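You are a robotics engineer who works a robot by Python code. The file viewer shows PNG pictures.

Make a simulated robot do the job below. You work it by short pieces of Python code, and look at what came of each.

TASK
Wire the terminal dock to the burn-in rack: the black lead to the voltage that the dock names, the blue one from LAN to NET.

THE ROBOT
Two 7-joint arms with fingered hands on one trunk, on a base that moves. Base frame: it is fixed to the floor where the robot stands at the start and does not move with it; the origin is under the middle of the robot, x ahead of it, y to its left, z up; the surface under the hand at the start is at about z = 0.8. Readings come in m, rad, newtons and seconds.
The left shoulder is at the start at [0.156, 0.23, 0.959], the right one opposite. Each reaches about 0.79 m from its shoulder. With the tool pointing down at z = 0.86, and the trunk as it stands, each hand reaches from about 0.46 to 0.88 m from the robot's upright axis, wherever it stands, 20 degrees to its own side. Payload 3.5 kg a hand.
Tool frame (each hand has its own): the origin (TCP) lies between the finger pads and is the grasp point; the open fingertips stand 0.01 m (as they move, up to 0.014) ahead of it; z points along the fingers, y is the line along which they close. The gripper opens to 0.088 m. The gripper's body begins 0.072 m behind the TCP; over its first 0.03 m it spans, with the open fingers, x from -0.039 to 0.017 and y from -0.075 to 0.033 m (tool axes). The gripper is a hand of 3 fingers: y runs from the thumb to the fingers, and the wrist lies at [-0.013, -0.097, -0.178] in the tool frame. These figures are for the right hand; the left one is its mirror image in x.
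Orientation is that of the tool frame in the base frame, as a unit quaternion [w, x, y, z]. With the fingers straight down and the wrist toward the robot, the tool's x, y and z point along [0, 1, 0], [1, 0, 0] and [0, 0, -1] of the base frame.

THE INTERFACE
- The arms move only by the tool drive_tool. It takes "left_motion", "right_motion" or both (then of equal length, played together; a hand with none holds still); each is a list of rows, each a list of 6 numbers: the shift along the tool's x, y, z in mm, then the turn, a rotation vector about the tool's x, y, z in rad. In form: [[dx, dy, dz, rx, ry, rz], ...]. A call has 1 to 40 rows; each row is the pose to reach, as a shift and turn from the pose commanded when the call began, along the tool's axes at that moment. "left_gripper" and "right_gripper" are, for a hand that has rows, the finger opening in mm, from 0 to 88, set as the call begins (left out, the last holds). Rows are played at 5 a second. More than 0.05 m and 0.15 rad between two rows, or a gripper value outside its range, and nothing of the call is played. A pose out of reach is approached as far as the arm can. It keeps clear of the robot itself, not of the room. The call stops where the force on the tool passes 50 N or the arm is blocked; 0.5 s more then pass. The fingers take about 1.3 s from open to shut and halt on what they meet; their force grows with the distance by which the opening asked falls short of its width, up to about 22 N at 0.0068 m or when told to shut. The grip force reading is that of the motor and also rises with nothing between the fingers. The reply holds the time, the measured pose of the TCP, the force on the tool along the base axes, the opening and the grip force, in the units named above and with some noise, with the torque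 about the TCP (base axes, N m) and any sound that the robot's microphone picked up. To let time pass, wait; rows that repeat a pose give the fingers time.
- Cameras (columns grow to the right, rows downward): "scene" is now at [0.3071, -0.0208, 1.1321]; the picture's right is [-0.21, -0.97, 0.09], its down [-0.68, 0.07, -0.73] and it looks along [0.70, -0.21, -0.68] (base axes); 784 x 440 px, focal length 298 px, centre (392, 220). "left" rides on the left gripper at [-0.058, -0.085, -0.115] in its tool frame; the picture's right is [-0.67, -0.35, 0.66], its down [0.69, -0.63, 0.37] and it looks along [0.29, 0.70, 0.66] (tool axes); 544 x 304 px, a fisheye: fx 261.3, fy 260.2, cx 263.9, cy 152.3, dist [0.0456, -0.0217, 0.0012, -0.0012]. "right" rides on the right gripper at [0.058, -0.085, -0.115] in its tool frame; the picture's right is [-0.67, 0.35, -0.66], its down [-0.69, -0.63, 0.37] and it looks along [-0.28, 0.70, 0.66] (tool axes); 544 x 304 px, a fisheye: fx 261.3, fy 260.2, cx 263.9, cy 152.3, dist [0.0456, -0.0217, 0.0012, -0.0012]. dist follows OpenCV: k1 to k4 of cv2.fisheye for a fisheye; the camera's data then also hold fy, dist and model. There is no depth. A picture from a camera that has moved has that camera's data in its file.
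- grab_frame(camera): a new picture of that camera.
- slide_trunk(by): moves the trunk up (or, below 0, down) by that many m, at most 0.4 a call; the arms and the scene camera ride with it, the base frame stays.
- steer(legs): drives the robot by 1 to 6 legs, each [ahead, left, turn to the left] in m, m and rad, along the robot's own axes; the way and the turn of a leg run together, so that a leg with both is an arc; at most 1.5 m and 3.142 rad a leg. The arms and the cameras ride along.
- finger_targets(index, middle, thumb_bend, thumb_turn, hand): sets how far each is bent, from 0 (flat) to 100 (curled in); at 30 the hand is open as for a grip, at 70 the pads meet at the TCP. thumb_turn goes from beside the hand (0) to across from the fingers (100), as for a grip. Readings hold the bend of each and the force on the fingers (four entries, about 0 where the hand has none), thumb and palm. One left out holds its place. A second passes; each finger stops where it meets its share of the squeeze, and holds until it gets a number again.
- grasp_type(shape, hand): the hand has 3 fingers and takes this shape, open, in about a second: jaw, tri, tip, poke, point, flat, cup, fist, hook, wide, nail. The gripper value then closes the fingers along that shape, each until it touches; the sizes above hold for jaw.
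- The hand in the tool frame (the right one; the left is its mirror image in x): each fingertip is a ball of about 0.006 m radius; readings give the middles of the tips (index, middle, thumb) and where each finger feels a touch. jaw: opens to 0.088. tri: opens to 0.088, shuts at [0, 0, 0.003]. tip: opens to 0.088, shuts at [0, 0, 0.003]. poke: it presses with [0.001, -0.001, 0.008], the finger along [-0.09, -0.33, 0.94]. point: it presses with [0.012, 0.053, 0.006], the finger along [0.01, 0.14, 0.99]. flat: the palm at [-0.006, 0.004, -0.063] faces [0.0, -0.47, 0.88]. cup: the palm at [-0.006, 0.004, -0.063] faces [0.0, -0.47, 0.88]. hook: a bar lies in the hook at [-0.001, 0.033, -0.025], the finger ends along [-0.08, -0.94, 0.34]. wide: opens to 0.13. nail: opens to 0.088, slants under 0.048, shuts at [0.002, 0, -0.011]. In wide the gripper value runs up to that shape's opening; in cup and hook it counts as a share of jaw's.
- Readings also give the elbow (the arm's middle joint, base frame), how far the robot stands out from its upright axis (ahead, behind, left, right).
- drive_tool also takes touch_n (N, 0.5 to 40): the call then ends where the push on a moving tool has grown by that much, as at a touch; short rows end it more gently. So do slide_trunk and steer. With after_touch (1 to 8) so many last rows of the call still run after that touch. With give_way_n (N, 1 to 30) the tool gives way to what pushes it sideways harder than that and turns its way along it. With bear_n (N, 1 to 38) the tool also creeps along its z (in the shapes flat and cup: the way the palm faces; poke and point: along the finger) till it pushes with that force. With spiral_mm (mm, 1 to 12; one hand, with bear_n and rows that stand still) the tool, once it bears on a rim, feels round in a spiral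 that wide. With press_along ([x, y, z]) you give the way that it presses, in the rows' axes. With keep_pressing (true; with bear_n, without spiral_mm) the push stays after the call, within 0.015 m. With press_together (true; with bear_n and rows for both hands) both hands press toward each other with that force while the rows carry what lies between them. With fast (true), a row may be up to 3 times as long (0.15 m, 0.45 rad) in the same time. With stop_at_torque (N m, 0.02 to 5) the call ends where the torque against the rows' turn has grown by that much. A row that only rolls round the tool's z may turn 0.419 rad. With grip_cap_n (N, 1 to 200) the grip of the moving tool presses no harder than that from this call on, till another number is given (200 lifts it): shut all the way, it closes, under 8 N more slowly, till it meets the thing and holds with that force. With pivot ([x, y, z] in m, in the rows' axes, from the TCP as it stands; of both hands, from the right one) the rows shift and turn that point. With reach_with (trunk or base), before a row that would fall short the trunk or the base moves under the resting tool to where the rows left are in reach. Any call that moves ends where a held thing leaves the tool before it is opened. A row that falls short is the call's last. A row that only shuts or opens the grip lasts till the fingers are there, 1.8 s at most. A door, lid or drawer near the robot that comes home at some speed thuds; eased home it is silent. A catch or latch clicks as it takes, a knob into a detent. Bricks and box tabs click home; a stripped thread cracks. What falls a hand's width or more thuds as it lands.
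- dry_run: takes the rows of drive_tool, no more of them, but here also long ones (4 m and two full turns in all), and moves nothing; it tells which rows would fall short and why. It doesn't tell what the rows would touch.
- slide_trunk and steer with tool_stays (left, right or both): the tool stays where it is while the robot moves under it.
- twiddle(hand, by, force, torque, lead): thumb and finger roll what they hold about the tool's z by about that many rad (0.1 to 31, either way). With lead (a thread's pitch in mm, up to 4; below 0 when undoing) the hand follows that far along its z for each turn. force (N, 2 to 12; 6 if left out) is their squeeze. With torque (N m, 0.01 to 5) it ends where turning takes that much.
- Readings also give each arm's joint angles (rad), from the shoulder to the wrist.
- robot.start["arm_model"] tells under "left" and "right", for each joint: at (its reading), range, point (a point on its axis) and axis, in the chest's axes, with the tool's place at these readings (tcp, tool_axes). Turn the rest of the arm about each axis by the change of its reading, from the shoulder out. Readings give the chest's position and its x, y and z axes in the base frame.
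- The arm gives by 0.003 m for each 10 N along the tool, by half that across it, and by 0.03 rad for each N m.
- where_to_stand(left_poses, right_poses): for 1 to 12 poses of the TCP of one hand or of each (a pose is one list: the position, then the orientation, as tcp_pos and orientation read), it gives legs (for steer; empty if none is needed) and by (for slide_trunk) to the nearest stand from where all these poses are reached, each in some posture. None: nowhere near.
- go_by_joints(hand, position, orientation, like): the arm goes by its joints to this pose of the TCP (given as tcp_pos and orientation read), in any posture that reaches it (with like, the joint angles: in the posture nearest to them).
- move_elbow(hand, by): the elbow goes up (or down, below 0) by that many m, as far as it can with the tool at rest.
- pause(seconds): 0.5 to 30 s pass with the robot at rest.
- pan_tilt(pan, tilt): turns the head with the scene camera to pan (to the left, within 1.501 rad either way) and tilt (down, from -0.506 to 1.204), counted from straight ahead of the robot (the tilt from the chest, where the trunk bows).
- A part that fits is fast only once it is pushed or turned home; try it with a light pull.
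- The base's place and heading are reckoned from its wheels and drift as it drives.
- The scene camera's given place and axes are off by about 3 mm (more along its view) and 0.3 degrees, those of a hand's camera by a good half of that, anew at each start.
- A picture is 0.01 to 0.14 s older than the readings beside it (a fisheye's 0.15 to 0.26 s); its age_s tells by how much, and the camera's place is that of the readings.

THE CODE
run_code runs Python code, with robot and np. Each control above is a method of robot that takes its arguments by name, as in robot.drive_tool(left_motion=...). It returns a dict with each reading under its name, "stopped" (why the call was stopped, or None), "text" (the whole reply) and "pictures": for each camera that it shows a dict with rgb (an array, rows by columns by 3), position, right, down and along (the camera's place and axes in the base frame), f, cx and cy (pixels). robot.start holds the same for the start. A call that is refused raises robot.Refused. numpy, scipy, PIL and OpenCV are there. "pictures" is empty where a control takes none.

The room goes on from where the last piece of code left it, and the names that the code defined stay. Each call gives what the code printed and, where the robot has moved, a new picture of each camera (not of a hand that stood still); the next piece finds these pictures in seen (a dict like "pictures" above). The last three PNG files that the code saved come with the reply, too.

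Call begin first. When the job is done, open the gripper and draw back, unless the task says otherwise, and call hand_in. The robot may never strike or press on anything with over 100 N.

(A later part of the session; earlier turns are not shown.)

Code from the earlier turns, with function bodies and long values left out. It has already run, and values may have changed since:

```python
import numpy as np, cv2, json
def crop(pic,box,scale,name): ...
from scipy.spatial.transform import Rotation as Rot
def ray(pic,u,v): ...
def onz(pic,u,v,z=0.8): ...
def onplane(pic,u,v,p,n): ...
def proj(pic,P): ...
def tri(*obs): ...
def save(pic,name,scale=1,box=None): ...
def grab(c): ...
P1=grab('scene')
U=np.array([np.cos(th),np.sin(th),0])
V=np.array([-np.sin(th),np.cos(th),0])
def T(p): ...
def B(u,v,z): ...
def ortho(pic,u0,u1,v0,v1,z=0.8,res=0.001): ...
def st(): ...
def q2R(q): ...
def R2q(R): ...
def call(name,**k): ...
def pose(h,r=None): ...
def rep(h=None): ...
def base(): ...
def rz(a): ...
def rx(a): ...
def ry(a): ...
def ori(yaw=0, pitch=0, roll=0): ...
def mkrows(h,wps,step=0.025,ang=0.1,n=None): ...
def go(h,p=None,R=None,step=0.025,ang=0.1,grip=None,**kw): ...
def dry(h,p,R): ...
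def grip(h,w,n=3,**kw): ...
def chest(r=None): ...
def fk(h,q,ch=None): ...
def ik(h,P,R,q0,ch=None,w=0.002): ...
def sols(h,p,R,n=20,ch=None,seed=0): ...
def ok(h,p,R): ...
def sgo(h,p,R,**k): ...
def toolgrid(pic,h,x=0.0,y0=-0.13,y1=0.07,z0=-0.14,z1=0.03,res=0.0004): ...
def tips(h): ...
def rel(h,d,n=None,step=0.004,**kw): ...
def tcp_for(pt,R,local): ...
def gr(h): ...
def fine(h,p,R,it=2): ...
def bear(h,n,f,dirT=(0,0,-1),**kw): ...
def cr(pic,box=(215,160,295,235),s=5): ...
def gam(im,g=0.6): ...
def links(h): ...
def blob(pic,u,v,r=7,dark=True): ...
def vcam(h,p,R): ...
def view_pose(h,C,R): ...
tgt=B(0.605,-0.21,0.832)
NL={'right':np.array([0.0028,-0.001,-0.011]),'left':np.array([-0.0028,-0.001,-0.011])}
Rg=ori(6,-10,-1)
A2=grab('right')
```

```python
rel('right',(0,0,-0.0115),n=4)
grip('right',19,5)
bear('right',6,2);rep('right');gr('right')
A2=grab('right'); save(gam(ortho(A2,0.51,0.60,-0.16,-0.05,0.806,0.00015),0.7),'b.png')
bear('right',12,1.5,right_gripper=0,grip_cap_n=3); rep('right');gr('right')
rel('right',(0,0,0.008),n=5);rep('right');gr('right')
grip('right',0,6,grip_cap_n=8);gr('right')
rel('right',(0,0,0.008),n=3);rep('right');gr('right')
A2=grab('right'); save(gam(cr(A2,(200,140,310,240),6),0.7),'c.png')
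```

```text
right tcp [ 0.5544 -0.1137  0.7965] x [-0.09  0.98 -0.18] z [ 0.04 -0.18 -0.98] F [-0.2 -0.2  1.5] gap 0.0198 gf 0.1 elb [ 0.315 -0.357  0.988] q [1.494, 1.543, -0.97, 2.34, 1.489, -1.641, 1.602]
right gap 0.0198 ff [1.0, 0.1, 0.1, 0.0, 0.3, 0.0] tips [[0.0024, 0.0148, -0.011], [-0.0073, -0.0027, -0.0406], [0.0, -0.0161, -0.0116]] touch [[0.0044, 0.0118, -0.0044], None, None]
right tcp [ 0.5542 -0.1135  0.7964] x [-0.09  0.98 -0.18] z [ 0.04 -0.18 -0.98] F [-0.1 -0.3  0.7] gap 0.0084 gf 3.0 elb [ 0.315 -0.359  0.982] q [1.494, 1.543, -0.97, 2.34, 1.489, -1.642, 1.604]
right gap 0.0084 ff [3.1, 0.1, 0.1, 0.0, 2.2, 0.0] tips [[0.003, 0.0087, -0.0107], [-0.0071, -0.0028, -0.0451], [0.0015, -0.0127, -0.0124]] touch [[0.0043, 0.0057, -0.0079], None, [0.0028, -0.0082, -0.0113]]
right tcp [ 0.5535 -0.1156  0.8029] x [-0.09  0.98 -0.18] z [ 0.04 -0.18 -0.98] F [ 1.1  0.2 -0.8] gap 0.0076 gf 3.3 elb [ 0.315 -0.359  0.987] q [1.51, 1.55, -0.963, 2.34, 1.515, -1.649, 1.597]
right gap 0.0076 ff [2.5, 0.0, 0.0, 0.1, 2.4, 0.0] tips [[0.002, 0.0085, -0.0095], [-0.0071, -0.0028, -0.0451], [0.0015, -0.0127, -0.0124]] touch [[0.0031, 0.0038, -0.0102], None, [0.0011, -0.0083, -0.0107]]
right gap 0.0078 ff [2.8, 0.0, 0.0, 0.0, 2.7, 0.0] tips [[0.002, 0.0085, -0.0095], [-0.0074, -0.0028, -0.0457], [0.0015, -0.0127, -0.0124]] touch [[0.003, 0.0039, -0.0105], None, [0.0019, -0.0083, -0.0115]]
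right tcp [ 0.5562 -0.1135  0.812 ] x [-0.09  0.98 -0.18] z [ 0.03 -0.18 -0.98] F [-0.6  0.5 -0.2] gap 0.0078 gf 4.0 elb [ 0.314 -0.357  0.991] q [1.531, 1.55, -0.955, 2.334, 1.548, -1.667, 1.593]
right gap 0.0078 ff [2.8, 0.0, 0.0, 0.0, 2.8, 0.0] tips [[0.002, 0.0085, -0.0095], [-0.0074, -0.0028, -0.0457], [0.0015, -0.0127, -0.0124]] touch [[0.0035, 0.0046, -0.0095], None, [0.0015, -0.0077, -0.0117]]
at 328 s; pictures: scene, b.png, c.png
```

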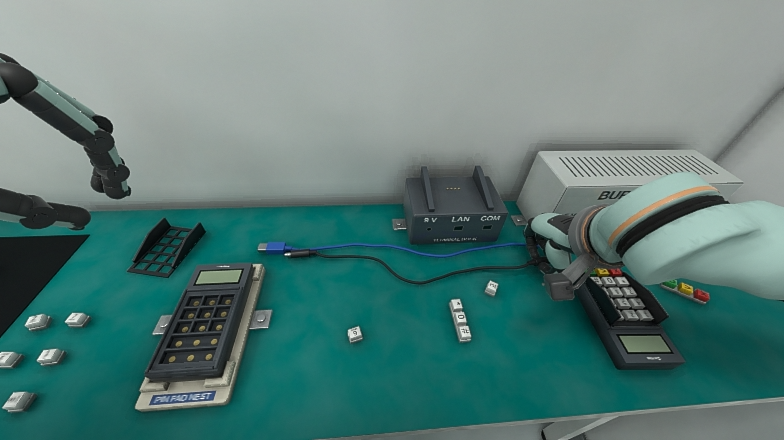

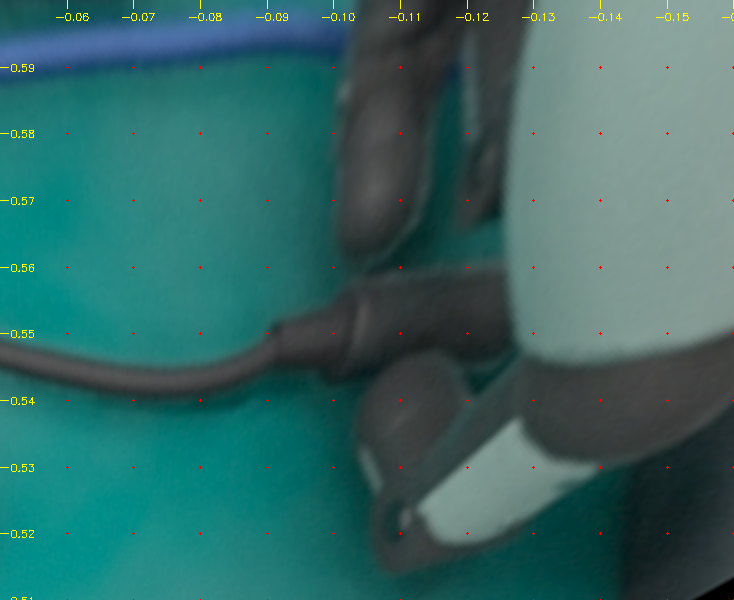

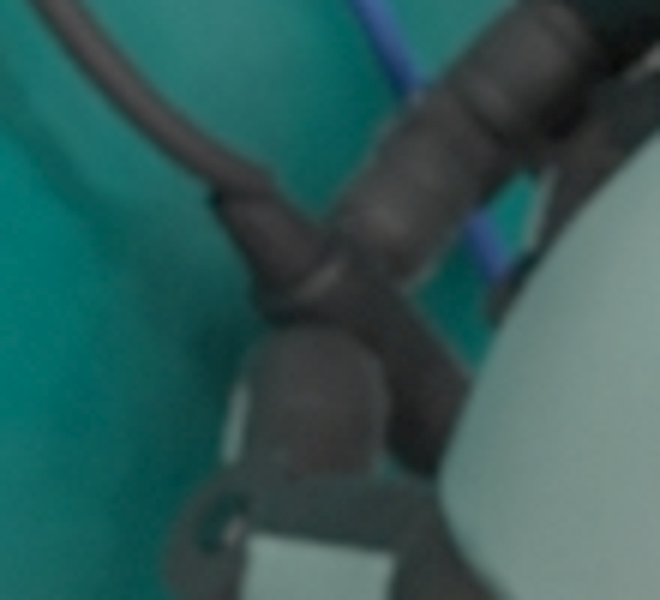

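```python
rel('right',(0,0,-0.013),n=4)
grip('right',22,5,grip_cap_n=200)
rel('right',(0,0,0.004),n=2)
Rg=ori(6,-6,0)
fine('right',tcp_for((0.5535,-0.1112,0.811),Rg,NL['right']),Rg)
grip('right',27,3);grip('right',22,4)
bear('right',8,4);rep('right');gr('right')
A2=grab('right'); save(gam(ortho(A2,0.51,0.60,-0.16,-0.05,0.806,0.00015),0.7),'b.png')
bear('right',10,3.5,right_gripper=0,grip_cap_n=6); rep('right');gr('right')
rel('right',(0,0,0.008),n=2);rep('right');gr('right')
grip('right',0,6,grip_cap_n=8);gr('right')
rel('right',(0,0,0.008),n=3);rep('right');gr('right')
A2=grab('right'); save(gam(cr(A2,(200,140,310,240),6),0.7),'c.png')
```

```text
right tcp [ 0.5555 -0.114   0.7957] x [-0.11  0.99 -0.1 ] z [ 0.01 -0.1  -0.99] F [ 0.1 -0.4  3.9] gap 0.0221 gf 0.1 elb [ 0.305 -0.364  0.987] q [1.454, 1.583, -0.934, 2.316, 1.508, -1.511, 1.529]
right gap 0.0221 ff [3.5, 0.1, 0.0, 0.1, 0.2, 0.0] tips [[0.0018, 0.0167, -0.0112], [-0.0076, -0.0029, -0.039], [0.0022, -0.0181, -0.0105]] touch [[0.0046, 0.0148, -0.0045], None, None]
right tcp [ 0.5555 -0.1135  0.7952] x [-0.11  0.99 -0.1 ] z [ 0.01 -0.1  -1.  ] F [0.7 0.3 4.2] gap 0.0078 gf 6.2 elb [ 0.305 -0.364  0.987] q [1.454, 1.581, -0.935, 2.316, 1.508, -1.511, 1.531]
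right gap 0.0078 ff [8.5, 0.0, 0.1, 0.0, 4.9, 0.0] tips [[0.0029, 0.0077, -0.0105], [-0.0064, -0.003, -0.0482], [0.0018, -0.0122, -0.0119]] touch [[0.0037, 0.0061, -0.0084], None, [0.0021, -0.0083, -0.0107]]
right tcp [ 0.5541 -0.113   0.803 ] x [-0.11  0.99 -0.1 ] z [ 0.01 -0.1  -1.  ] F [0.7 0.3 0.2] gap 0.0071 gf 6.4 elb [ 0.304 -0.366  0.991] q [1.471, 1.587, -0.929, 2.314, 1.538, -1.527, 1.527]
right gap 0.0071 ff [4.4, 0.1, 0.0, 0.0, 4.3, 0.1] tips [[0.0029, 0.0077, -0.0105], [-0.007, -0.0026, -0.0467], [0.0018, -0.0122, -0.0119]] touch [[0.0032, 0.0047, -0.0108], None, [0.0024, -0.0078, -0.0121]]
right gap 0.0068 ff [6.7, 0.0, 0.1, 0.0, 6.7, 0.0] tips [[0.0029, 0.0077, -0.0105], [-0.0074, -0.0003, -0.0492], [0.0018, -0.0122, -0.0119]] touch [[0.0028, 0.0044, -0.0106], None, [0.0017, -0.0081, -0.0114]]
right tcp [ 0.5541 -0.1139  0.8104] x [-0.11  0.99 -0.1 ] z [ 0.01 -0.1  -1.  ] F [-0.8 -0.1  0.4] gap 0.0068 gf 7.9 elb [ 0.301 -0.36   0.993] q [1.489, 1.593, -0.92, 2.314, 1.569, -1.541, 1.524]
right gap 0.0068 ff [6.8, 0.0, 0.0, 0.0, 6.6, 0.1] tips [[0.0029, 0.0077, -0.0105], [-0.0074, -0.0003, -0.0492], [0.0018, -0.0122, -0.0119]] touch [[0.0036, 0.0043, -0.0113], None, [0.0017, -0.0074, -0.0113]]
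at 343 s; pictures: scene, right, b.png, c.png
```

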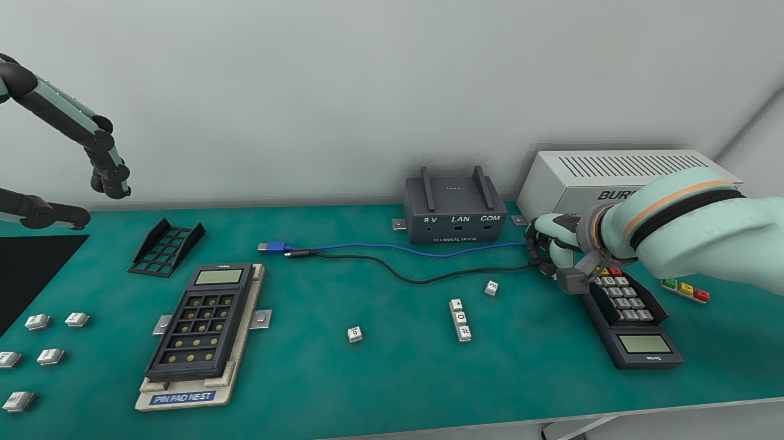

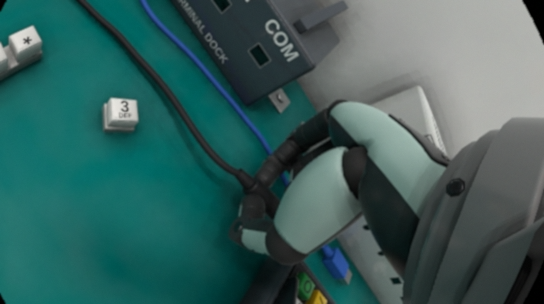

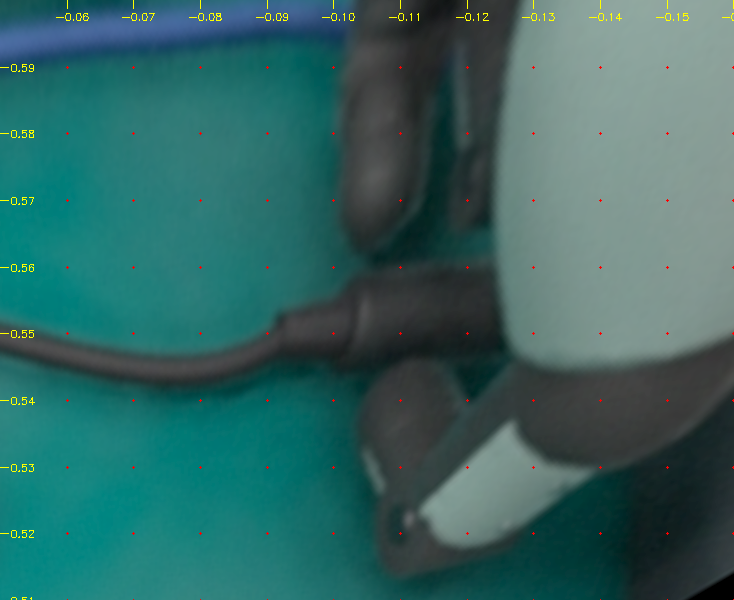

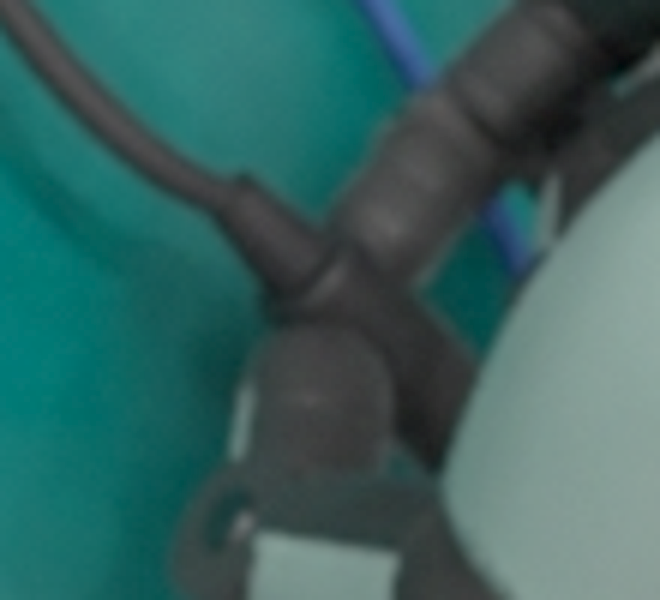

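```python
def pgo(h,pt,R,**k): return sgo(h,tcp_for(pt,R,NL[h]),R,**k)
pgo('right',(0.553,-0.125,0.885),ori(8,-6),step=0.01)
pgo('right',(0.553,-0.175,0.895),ori(35,-6),step=0.01,ang=0.06)
gr('right');rep('right');print(st()['stands out'])
A1=grab('scene');save(A1,'a.png',3,(260,140,680,360))
pgo('right',(0.562,-0.202,0.89),ori(65,-6),step=0.01,ang=0.06)
gr('right');rep('right');print(st()['stands out'])
A1=grab('scene');save(A1,'b.png',3,(260,140,680,360))
```

```text
right gap 0.0069 ff [6.8, 0.1, 0.0, 0.1, 6.7, 0.0] tips [[0.0029, 0.0077, -0.0105], [-0.0074, -0.0003, -0.0492], [0.0032, -0.0117, -0.0112]] touch [[0.0026, 0.004, -0.0102], None, [0.0033, -0.0077, -0.011]]
right tcp [ 0.5562 -0.1787  0.8831] x [-0.57  0.81 -0.11] z [ 0.06 -0.09 -0.99] F [0.2 0.6 0.1] gap 0.0069 gf 8.2 elb [ 0.225 -0.376  1.043] q [1.424, 1.895, -0.784, 2.073, 2.108, -1.138, 0.342]
[0.578, 0.262, 0.56, 0.592]
right gap 0.0066 ff [7.3, 0.0, 0.0, 0.0, 7.1, 0.0] tips [[0.0029, 0.0077, -0.0105], [-0.0074, -0.0003, -0.0492], [0.0016, -0.0119, -0.0121]] touch [[0.0037, 0.0034, -0.0106], None, [0.0015, -0.0074, -0.011]]
right tcp [ 0.5653 -0.202   0.8794] x [-0.9   0.42 -0.1 ] z [ 0.09 -0.04 -0.99] F [-0.7  0.6 -0.1] gap 0.0066 gf 8.5 elb [ 0.243 -0.382  1.027] q [1.372, 1.812, -0.773, 1.787, 2.59, -1.323, -0.447]
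[0.576, 0.262, 0.56, 0.587]
at 349 s; pictures: scene, right, a.png, b.png
```

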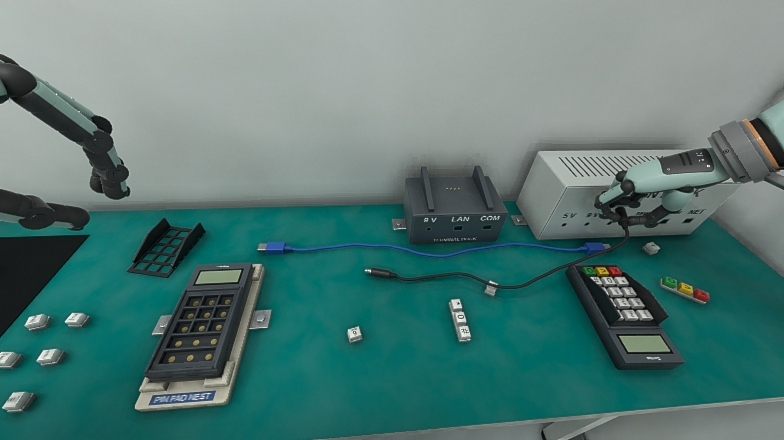

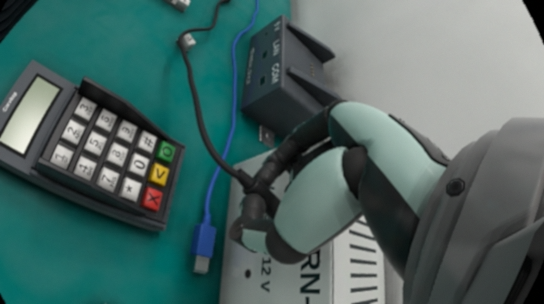

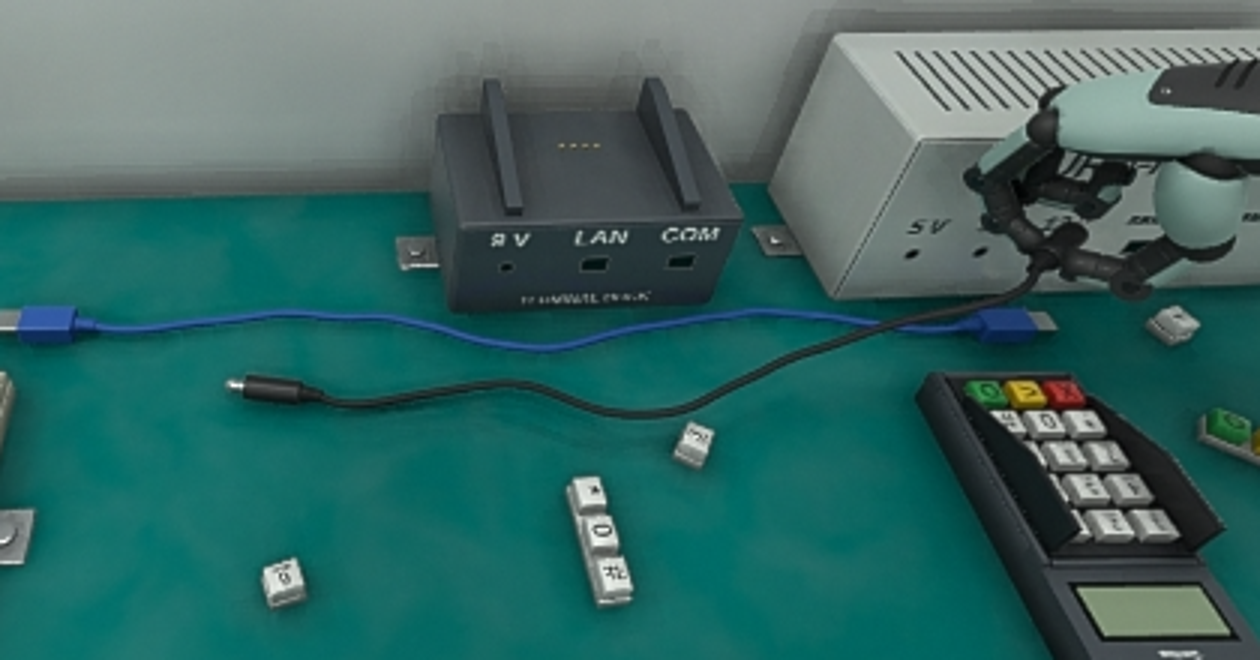

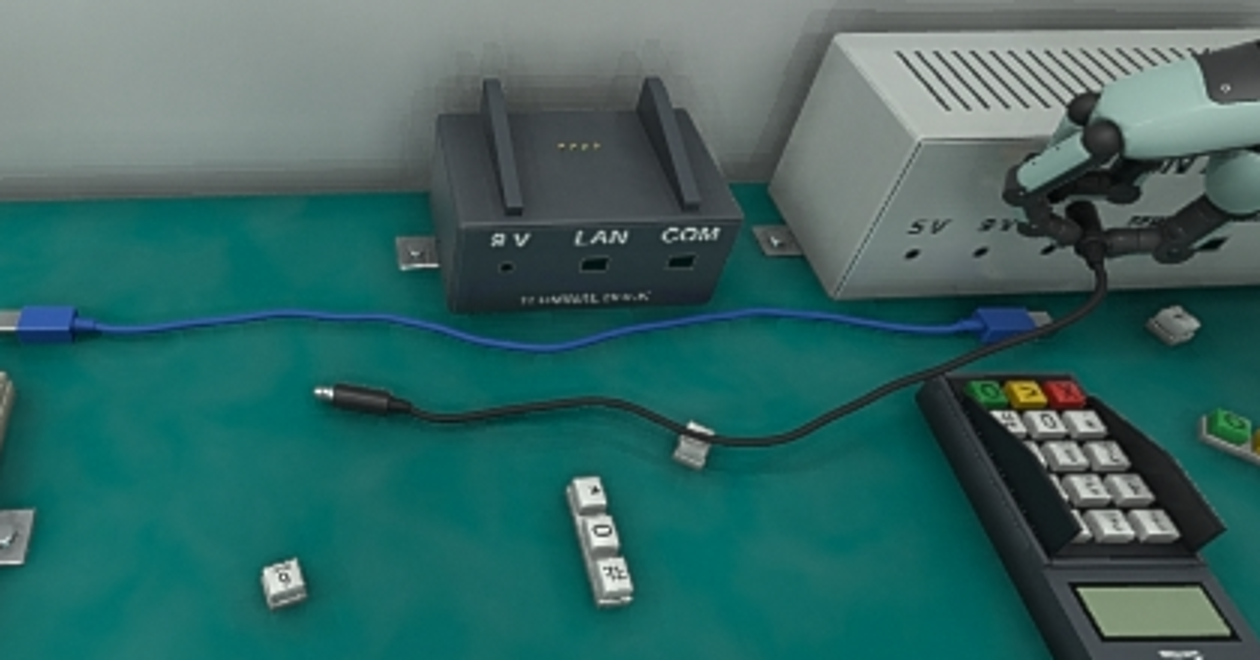

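```python
pgo('right',(0.564,-0.204,0.885),ori(90,-6),step=0.01,ang=0.06)
pgo('right',(0.566,-0.204,0.848),ori(90,-6),step=0.006)
gr('right');rep('right');print(st()['stands out'])
A1=grab('scene');save(A1,'a.png',3,(260,140,680,360))
RV=ori(-62,0,-45); pv=view_pose('left',(0.50,0.03,0.95),RV); print(pv)
sgo('left',(0.56,0.10,0.98),ori(-55,0,-35));rep('left')
print(ok('left',pv,RV))
```

```text
right gap 0.0066 ff [6.8, 0.0, 0.0, 0.0, 6.9, 0.0] tips [[0.0029, 0.0077, -0.0105], [-0.0074, -0.0003, -0.0492], [0.0031, -0.0118, -0.0115]] touch [[0.0022, 0.004, -0.011], None, [0.002, -0.0077, -0.0111]]
right tcp [ 0.5692 -0.2029  0.8376] x [-0.99 -0.   -0.11] z [ 0.11 -0.   -0.99] F [-0.1  0.3 -0.1] gap 0.0066 gf 8.4 elb [ 0.28  -0.372  0.993] q [1.312, 1.625, -0.771, 1.606, 2.745, -1.602, -0.817]
[0.605, 0.262, 0.56, 0.575]
[ 0.6161 -0.0664  0.9289]
left tcp [0.5622 0.0984 0.9811] x [0.82 0.57 0.  ] z [ 0.33 -0.47 -0.82] F [0.4 0.3 0.7] gap 0.0127 gf 0.1 elb [0.436 0.501 0.927] q [1.607, 0.852, -0.609, 2.117, 1.33, -1.218, 0.963]
True
at 355 s; pictures: scene, right, left, a.png
```

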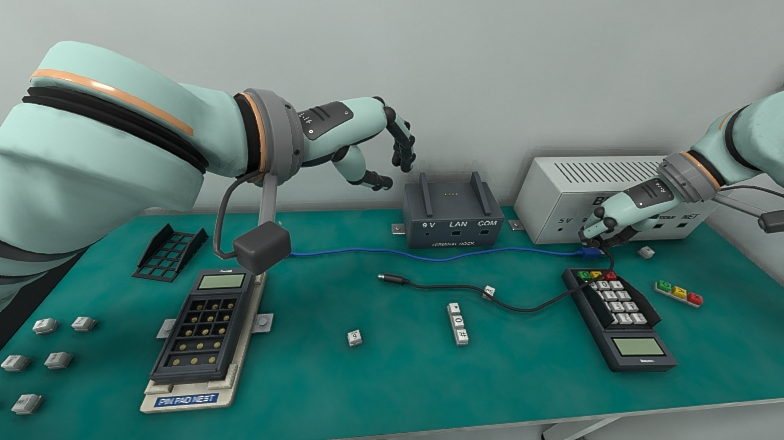

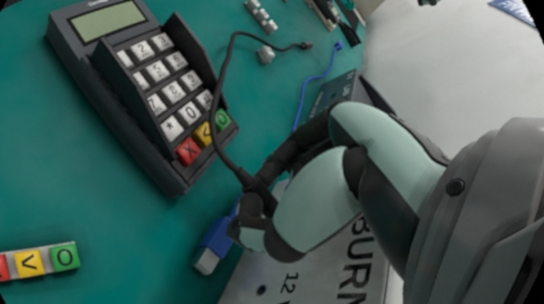

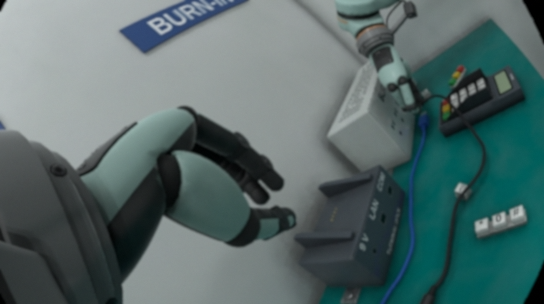

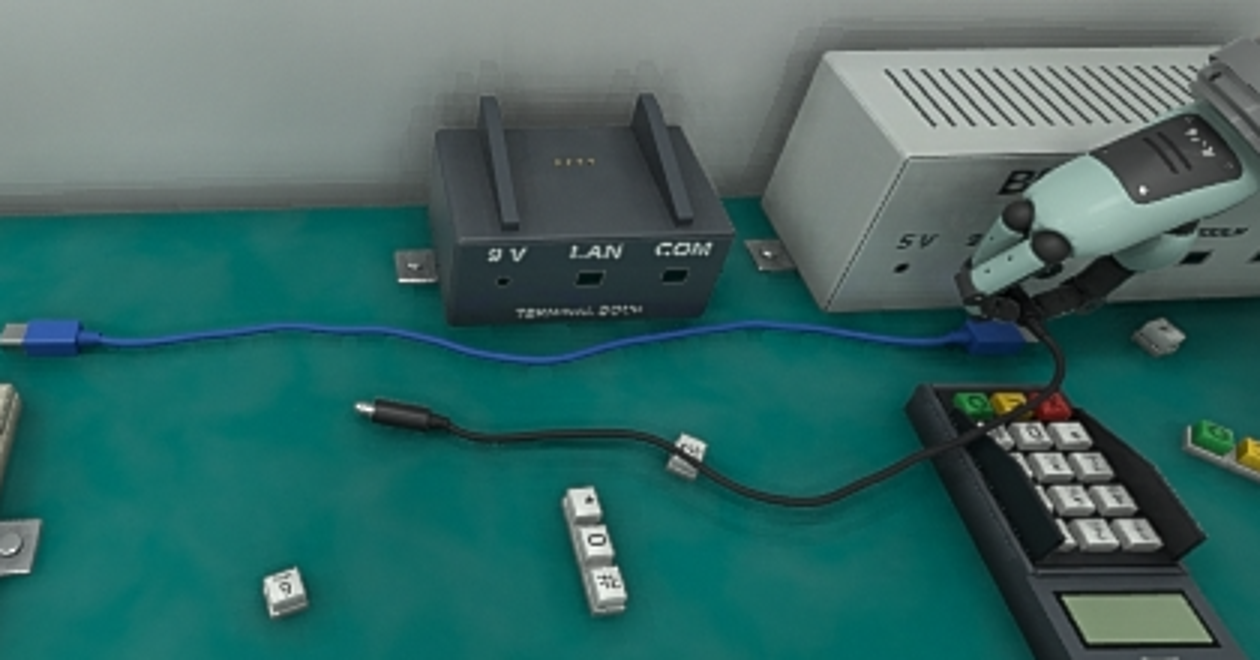

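```python
sgo('left',(0.60,0.0,0.955),RV);rep('left');links('left')
sgo('left',pv,RV);rep();links('left')
L1=grab('left'); q=proj(L1,B(0.606,-0.204,0.834))[0];print(q)
def zoom(pic,c,w=45,h=35,s=10,g=0.7):
    x0,y0=int(round(c[0]))-w,int(round(c[1]))-h
    im=np.ascontiguousarray(gam(cr(pic,(x0,y0,x0+2*w,y0+2*h),s),g))
    for x in range((x0//10+1)*10,x0+2*w,10):
        X=int((x-x0+0.5)*s); cv2.line(im,(X,0),(X,8),(255,255,0),1); cv2.putText(im,str(x),(X-12,20),0,0.4,(255,255,0),1)
    for y in range((y0//10+1)*10,y0+2*h,10):
        Y=int((y-y0+0.5)*s); cv2.line(im,(0,Y),(8,Y),(255,255,0),1); cv2.putText(im,str(y),(10,Y+4),0,0.4,(255,255,0),1)
    print('zoom origin',x0,y0,'s',s)
    return im
save(zoom(L1,q+[10,0]),'a.png')
```

```text
off by 0.0033 0.007
left tcp [0.5976 0.0022 0.9544] x [0.88 0.47 0.  ] z [ 0.33 -0.62 -0.71] F [-0.4  0.1  0.7] gap 0.0127 gf 0.0 elb [0.451 0.422 0.876] q [1.555, 0.543, -0.684, 1.836, 1.052, -0.892, 0.674]
left links [[np.float64(0.45), np.float64(0.42), np.float64(0.87)], [np.float64(0.49), np.float64(0.34), np.float64(0.92)], [np.float64(0.51), np.float64(0.18), np.float64(1.02)]] out [0.609, 0.262, 0.345, 0.576]
STOPPED drive_tool stopped in row 4 (left hand): the arm was blocked (forearm on something outside); the commanded pose is now the measured one
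off by 0.0314 0.003
left tcp [ 0.6139 -0.0369  0.9394] x [ 0.88  0.47 -0.  ] z [ 0.33 -0.63 -0.71] F [ 0.8 -0.1 -0.5] gap 0.0127 gf 0.0 elb [0.456 0.388 0.872] q [1.583, 0.426, -0.728, 1.682, 0.988, -0.819, 0.616]
right tcp [ 0.5695 -0.2016  0.8387] x [-0.99 -0.01 -0.11] z [ 0.11 -0.   -0.99] F [ 0.2  0.3 -0.5] gap 0.0064 gf 7.5 elb [ 0.281 -0.374  0.993] q [1.311, 1.625, -0.771, 1.607, 2.744, -1.599, -0.819]
left links [[np.float64(0.45), np.float64(0.39), np.float64(0.87)], [np.float64(0.5), np.float64(0.31), np.float64(0.91)], [np.float64(0.53), np.float64(0.14), np.float64(1.0)]] out [0.622, 0.262, 0.315, 0.575]
[415.0368 170.0209]
zoom origin 380 135 s 10
at 358 s; pictures: scene, left, a.png
```

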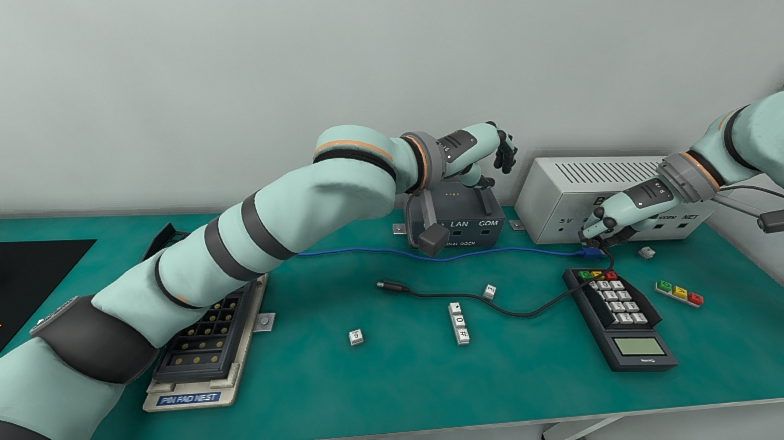

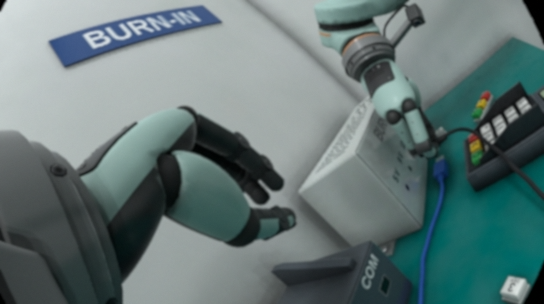

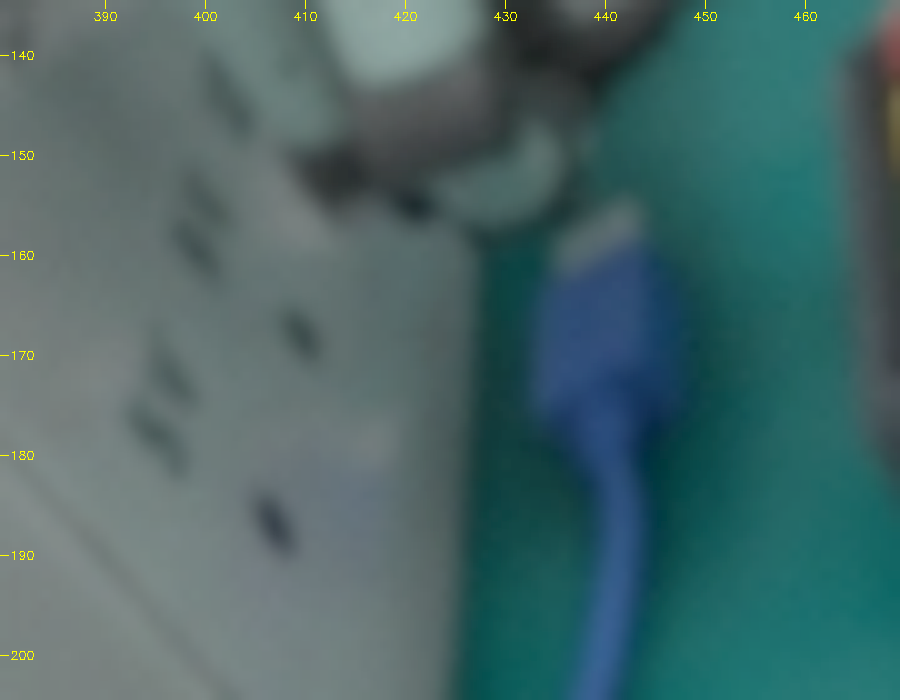

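```python
print(st()['text'][-300:])
r=call('move_elbow',hand='left',by=0.2);rep('left');links('left');print(r['text'][-300:])
call('pan_tilt',pan=0.5,tilt=0.5)
A1=grab('scene');save(ortho(A1,0.36,0.72,0.15,0.75,0.802,0.0007),'a.png')
save(ortho(P1,0.36,0.72,0.15,0.75,0.802,0.0007),'b.png')
```

```text
st position: [0.1426, 0.1034, 0.965]
chest axes: [[0.8822, -0.2587, -0.3934], [0.2814, 0.9596, 0.0], [0.3775, -0.1107, 0.9194]]
head pan, tilt: [-0.099, 0.351]
stops so far: 2
stopped in row 4 (left hand): the arm was blocked (forearm on something outside); the commanded pose is now the measured one
left tcp [ 0.6122 -0.039   0.9404] x [ 0.88  0.47 -0.  ] z [ 0.33 -0.63 -0.71] F [-0.1  0.6 -0.2] gap 0.0127 gf 0.1 elb [0.451 0.407 1.068] q [2.271, 0.723, -1.651, 1.716, 0.052, -0.38, 2.103]
left links [[np.float64(0.45), np.float64(0.41), np.float64(1.07)], [np.float64(0.49), np.float64(0.32), np.float64(1.05)], [np.float64(0.53), np.float64(0.14), np.float64(1.0)]] out [0.621, 0.262, 0.329, 0.577]
eft (down, up): [-0.064, 0.391]
robot x, y, heading: [0.0493, 0.1305, -0.286]
stands out: [0.621, 0.262, 0.329, 0.577]
chest position: [0.1438, 0.1014, 0.9599]
chest axes: [[0.8791, -0.2571, -0.4012], [0.2813, 0.9596, 0.0015], [0.3846, -0.1142, 0.916]]
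head pan, tilt: [-0.099, 0.351]
stops so far: 2
at 361 s; pictures: scene, a.png, b.png
```

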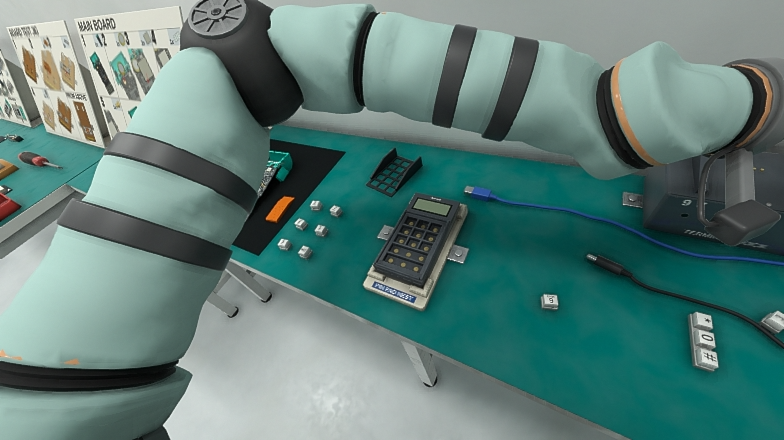

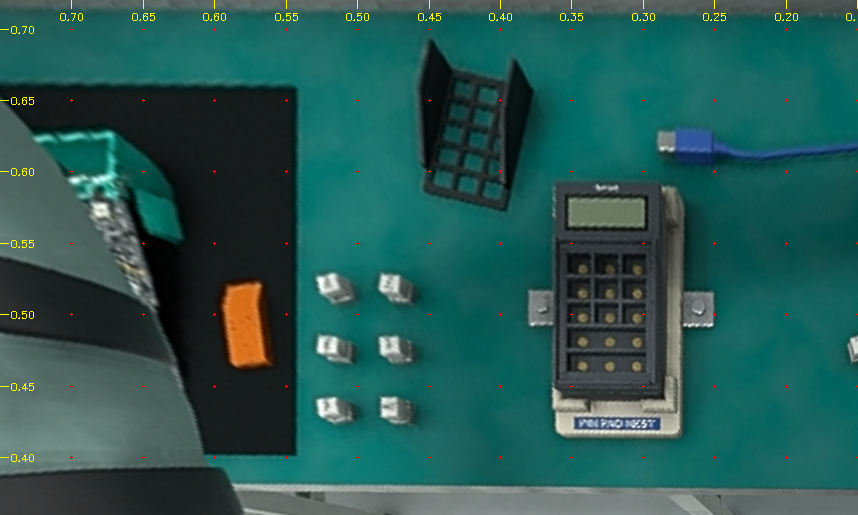

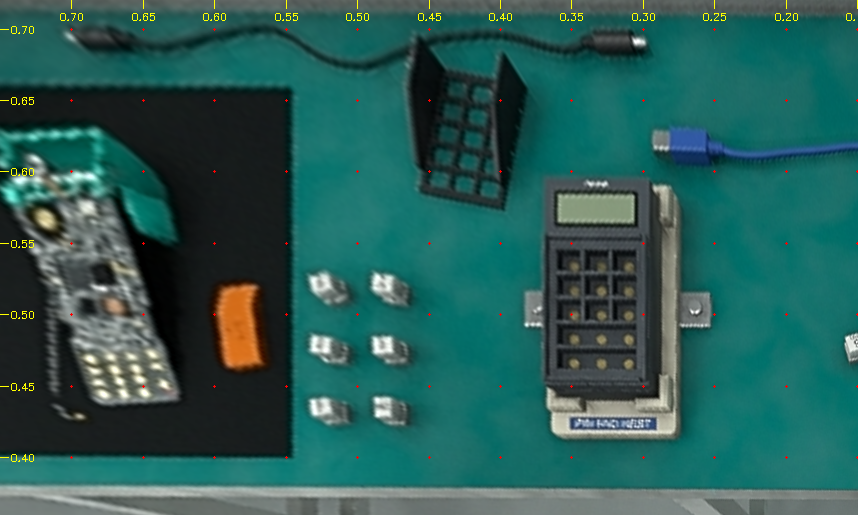

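```python
def ggo(h,p,R,seg=0.04,sang=0.3,zmin=0.95,**k):
    if not ok(h,p,R): raise RuntimeError('not in reach')
    p0,Ra=pose(h);p0=T(p0);p=np.array(p);rv=Rot.from_matrix(Ra.T@R).as_rotvec()
    n=max(1,int(np.ceil(max(np.linalg.norm(p-p0)/seg,np.linalg.norm(rv)/sang))))
    for i in range(1,n+1):
        r=go(h,p0+(p-p0)*i/n,Ra@Rot.from_rotvec(rv*i/n).as_matrix(),**k)
        if r.get('stopped'): raise RuntimeError('stopped')
        if st()[h+'_elbow'][2]<zmin:
            call('move_elbow',hand=h,by=0.08); print('elbow raised to',st()[h+'_elbow'][2])
            if st()[h+'_elbow'][2]<zmin: raise RuntimeError('elbow low')
        x,y,hd=st()['robot x, y, heading']; e=T(np.array(st()['right_elbow']))
        if e[1]<-0.405: raise RuntimeError('right elbow near wall')
call('pan_tilt',pan=-0.6,tilt=0.35)
RV=ori(-78,0,-42); pv=view_pose('left',(0.548,0.055,0.95),RV); print(pv,proj(vcam('left',pv,RV),tgt))
ggo('left',pv,RV);rep();links('left')
L1=grab('left'); q=proj(L1,B(0.606,-0.204,0.834))[0];print(q)
save(zoom(L1,q+[5,-10]),'a.png')
```

```text
[ 0.6327 -0.0684  0.9216] [[388.0505 172.8225]]
left tcp [ 0.6318 -0.0675  0.9237] x [ 0.98  0.2  -0.  ] z [ 0.13 -0.65 -0.74] F [-0.2 -0.7  0.3] gap 0.0127 gf 0.1 elb [0.464 0.378 1.021] q [2.133, 0.571, -1.513, 1.314, -0.211, 0.239, 1.871]
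right tcp [ 0.5684 -0.2017  0.8383] x [-0.99 -0.   -0.11] z [ 0.11 -0.   -0.99] F [-0.1  0.5  0.1] gap 0.0065 gf 7.8 elb [ 0.283 -0.372  0.994] q [1.321, 1.639, -0.764, 1.62, 2.752, -1.606, -0.806]
left links [[np.float64(0.46), np.float64(0.37), np.float64(1.02)], [np.float64(0.53), np.float64(0.3), np.float64(1.02)], [np.float64(0.6), np.float64(0.12), np.float64(1.0)]] out [0.643, 0.262, 0.307, 0.577]
[384.6214 173.9479]
zoom origin 345 129 s 10
at 365 s; pictures: scene, left, a.png
```

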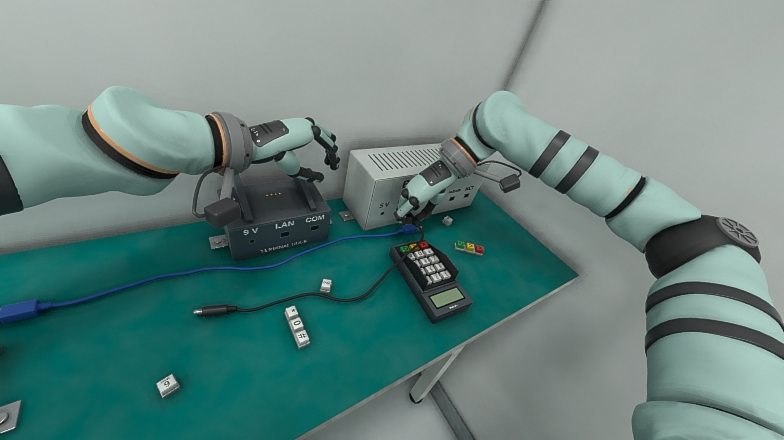

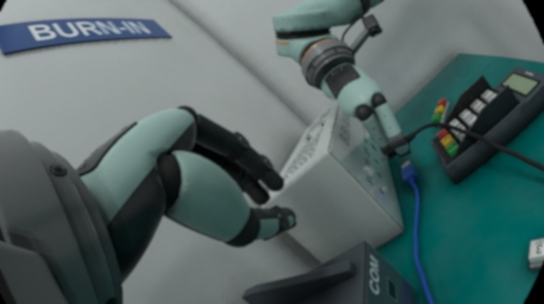

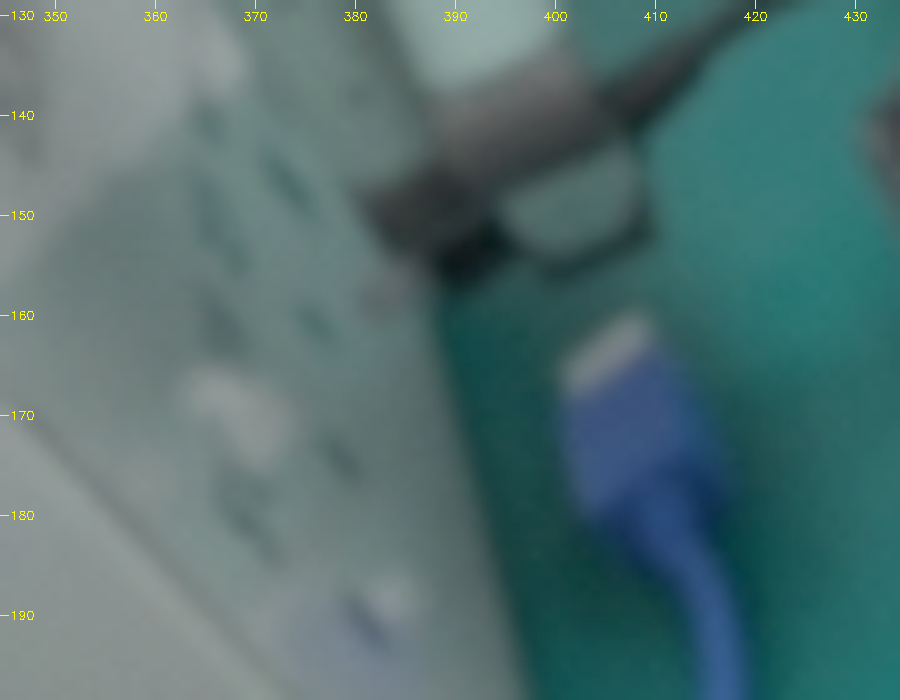

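```python
def avg(c,n=4):
    ps=[grab(c) for i in range(n)]; d=dict(ps[0])
    d['rgb']=np.mean([p['rgb'].astype(float) for p in ps],0).round().astype(np.uint8)
    for k in ['position','right','down','along']:
        d[k]=np.mean([p[k] for p in ps],0)
    d['sd']=np.std([p['position'] for p in ps],0)
    return d
L1=avg('left',3);R1=avg('right',3);print(L1['sd'],R1['sd'])
for n,px in dict(sock=(378.5,174),s12=(376,161),s5=(381,190.3),tip=(383,158.5),body=(390.5,154),rel=(413,133.5)).items():
    print(n,T(onplane(L1,*px,B(0,{'s12':-0.243,'s5':-0.166}.get(n,-0.2045),0),V)))
u,v=blob(R1,262,290);print('12V',u,v,T(onplane(R1,u,v,B(0.606,0,0),U)),T(onplane(R1,u,v,B(0.61,0,0),U)))
save(zoom(L1,(392,158),35,28,12,1.0),'a.png');save(zoom(R1,(258,195),45,40,9,0.6),'b.png')
gr('right')
```

```text
[0. 0. 0.] [0. 0. 0.]
sock [ 0.6111 -0.2045  0.8382]
s12 [ 0.6116 -0.243   0.8373]
s5 [ 0.6108 -0.166   0.8397]
tip [ 0.5961 -0.2045  0.849 ]
body [ 0.5869 -0.2045  0.8476]
rel [ 0.555  -0.2045  0.8488]
12V 259.217943478195 290.9949971996428 [ 0.606  -0.2426  0.8345] [ 0.61   -0.2409  0.8302]
zoom origin 357 130 s 12
zoom origin 213 155 s 9
right gap 0.0065 ff [7.1, 0.1, 0.1, 0.1, 7.2, 0.1] tips [[0.0029, 0.0077, -0.0105], [-0.0074, -0.0003, -0.0492], [0.002, -0.012, -0.0106]] touch [[0.003, 0.0036, -0.0113], None, [0.0019, -0.0074, -0.0109]]
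at 365 s; pictures: a.png, b.png
```

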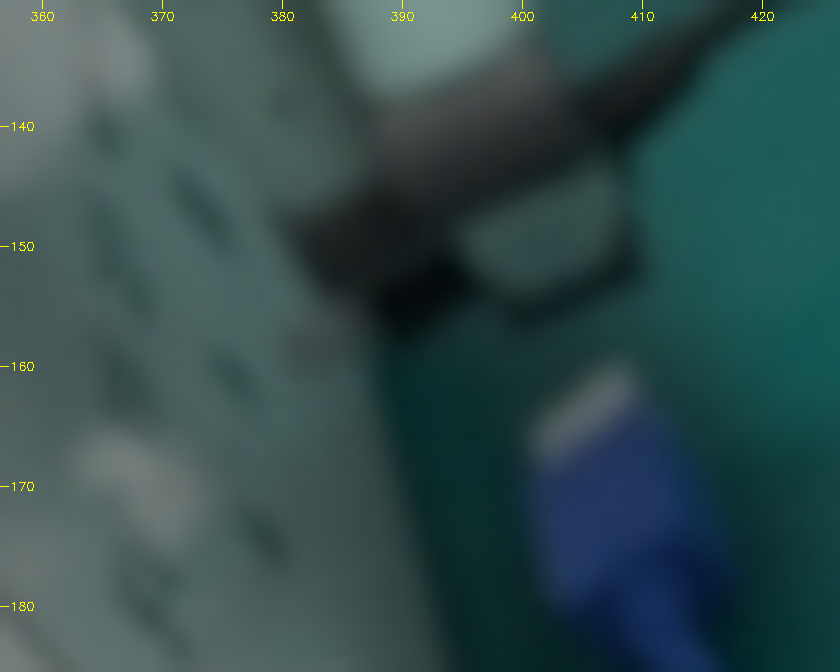

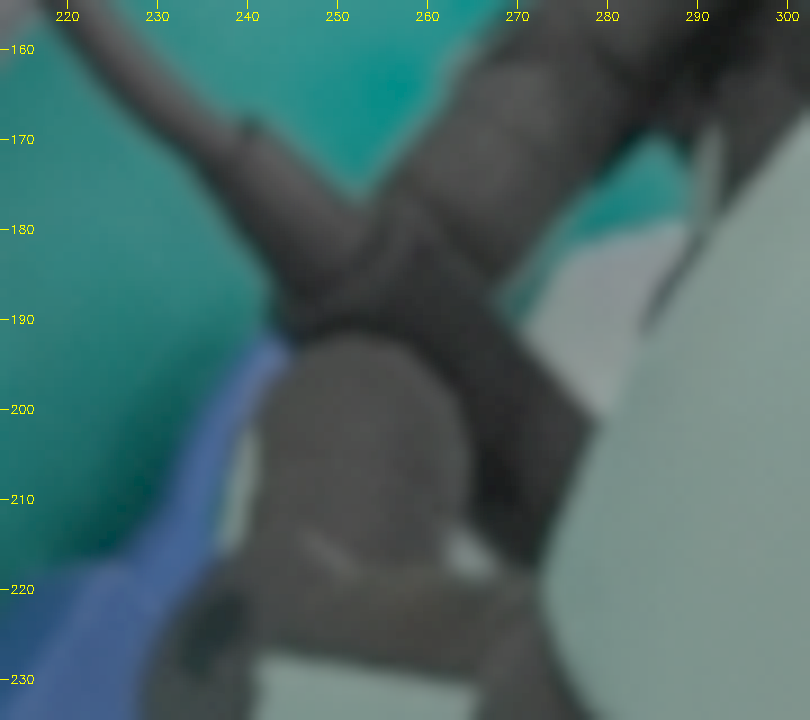

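```python
rel('right',(0,0,-0.0105),step=0.004)
rel('right',(0.007,0,0),step=0.003,touch_n=3)
rep('right');gr('right')
L1=grab('left');R1=grab('right')
zp=T(pose('right')[0]+pose('right')[1]@NL['right'])[2]
u,v=blob(R1,277,300,r=3) if False else (0,0)
print(proj(R1,B(0.606,-0.2426,0.8345)),zp)
save(zoom(L1,(388,168),30,24,14,1.0),'a.png')
save(gam(ortho(R1,0.545,0.625,-0.27,-0.17,zp,0.00012),0.6),'b.png')
```

```text
right tcp [ 0.577  -0.2016  0.8266] x [-0.99 -0.   -0.11] z [ 0.11 -0.   -0.99] F [ 0.1 -0.1  0.3] gap 0.0065 gf 7.6 elb [ 0.288 -0.372  0.984] q [1.312, 1.609, -0.768, 1.595, 2.728, -1.597, -0.82]
right gap 0.0065 ff [7.3, 0.1, 0.0, 0.1, 7.1, 0.0] tips [[0.0029, 0.0077, -0.0105], [-0.0074, -0.0003, -0.0492], [0.002, -0.012, -0.0106]] touch [[0.0033, 0.0037, -0.0116], None, [0.0019, -0.0075, -0.0113]]
[[267.6513 287.484 ]] 0.8372469881227087
zoom origin 358 144 s 14
at 367 s; pictures: scene, right, a.png, b.png
```

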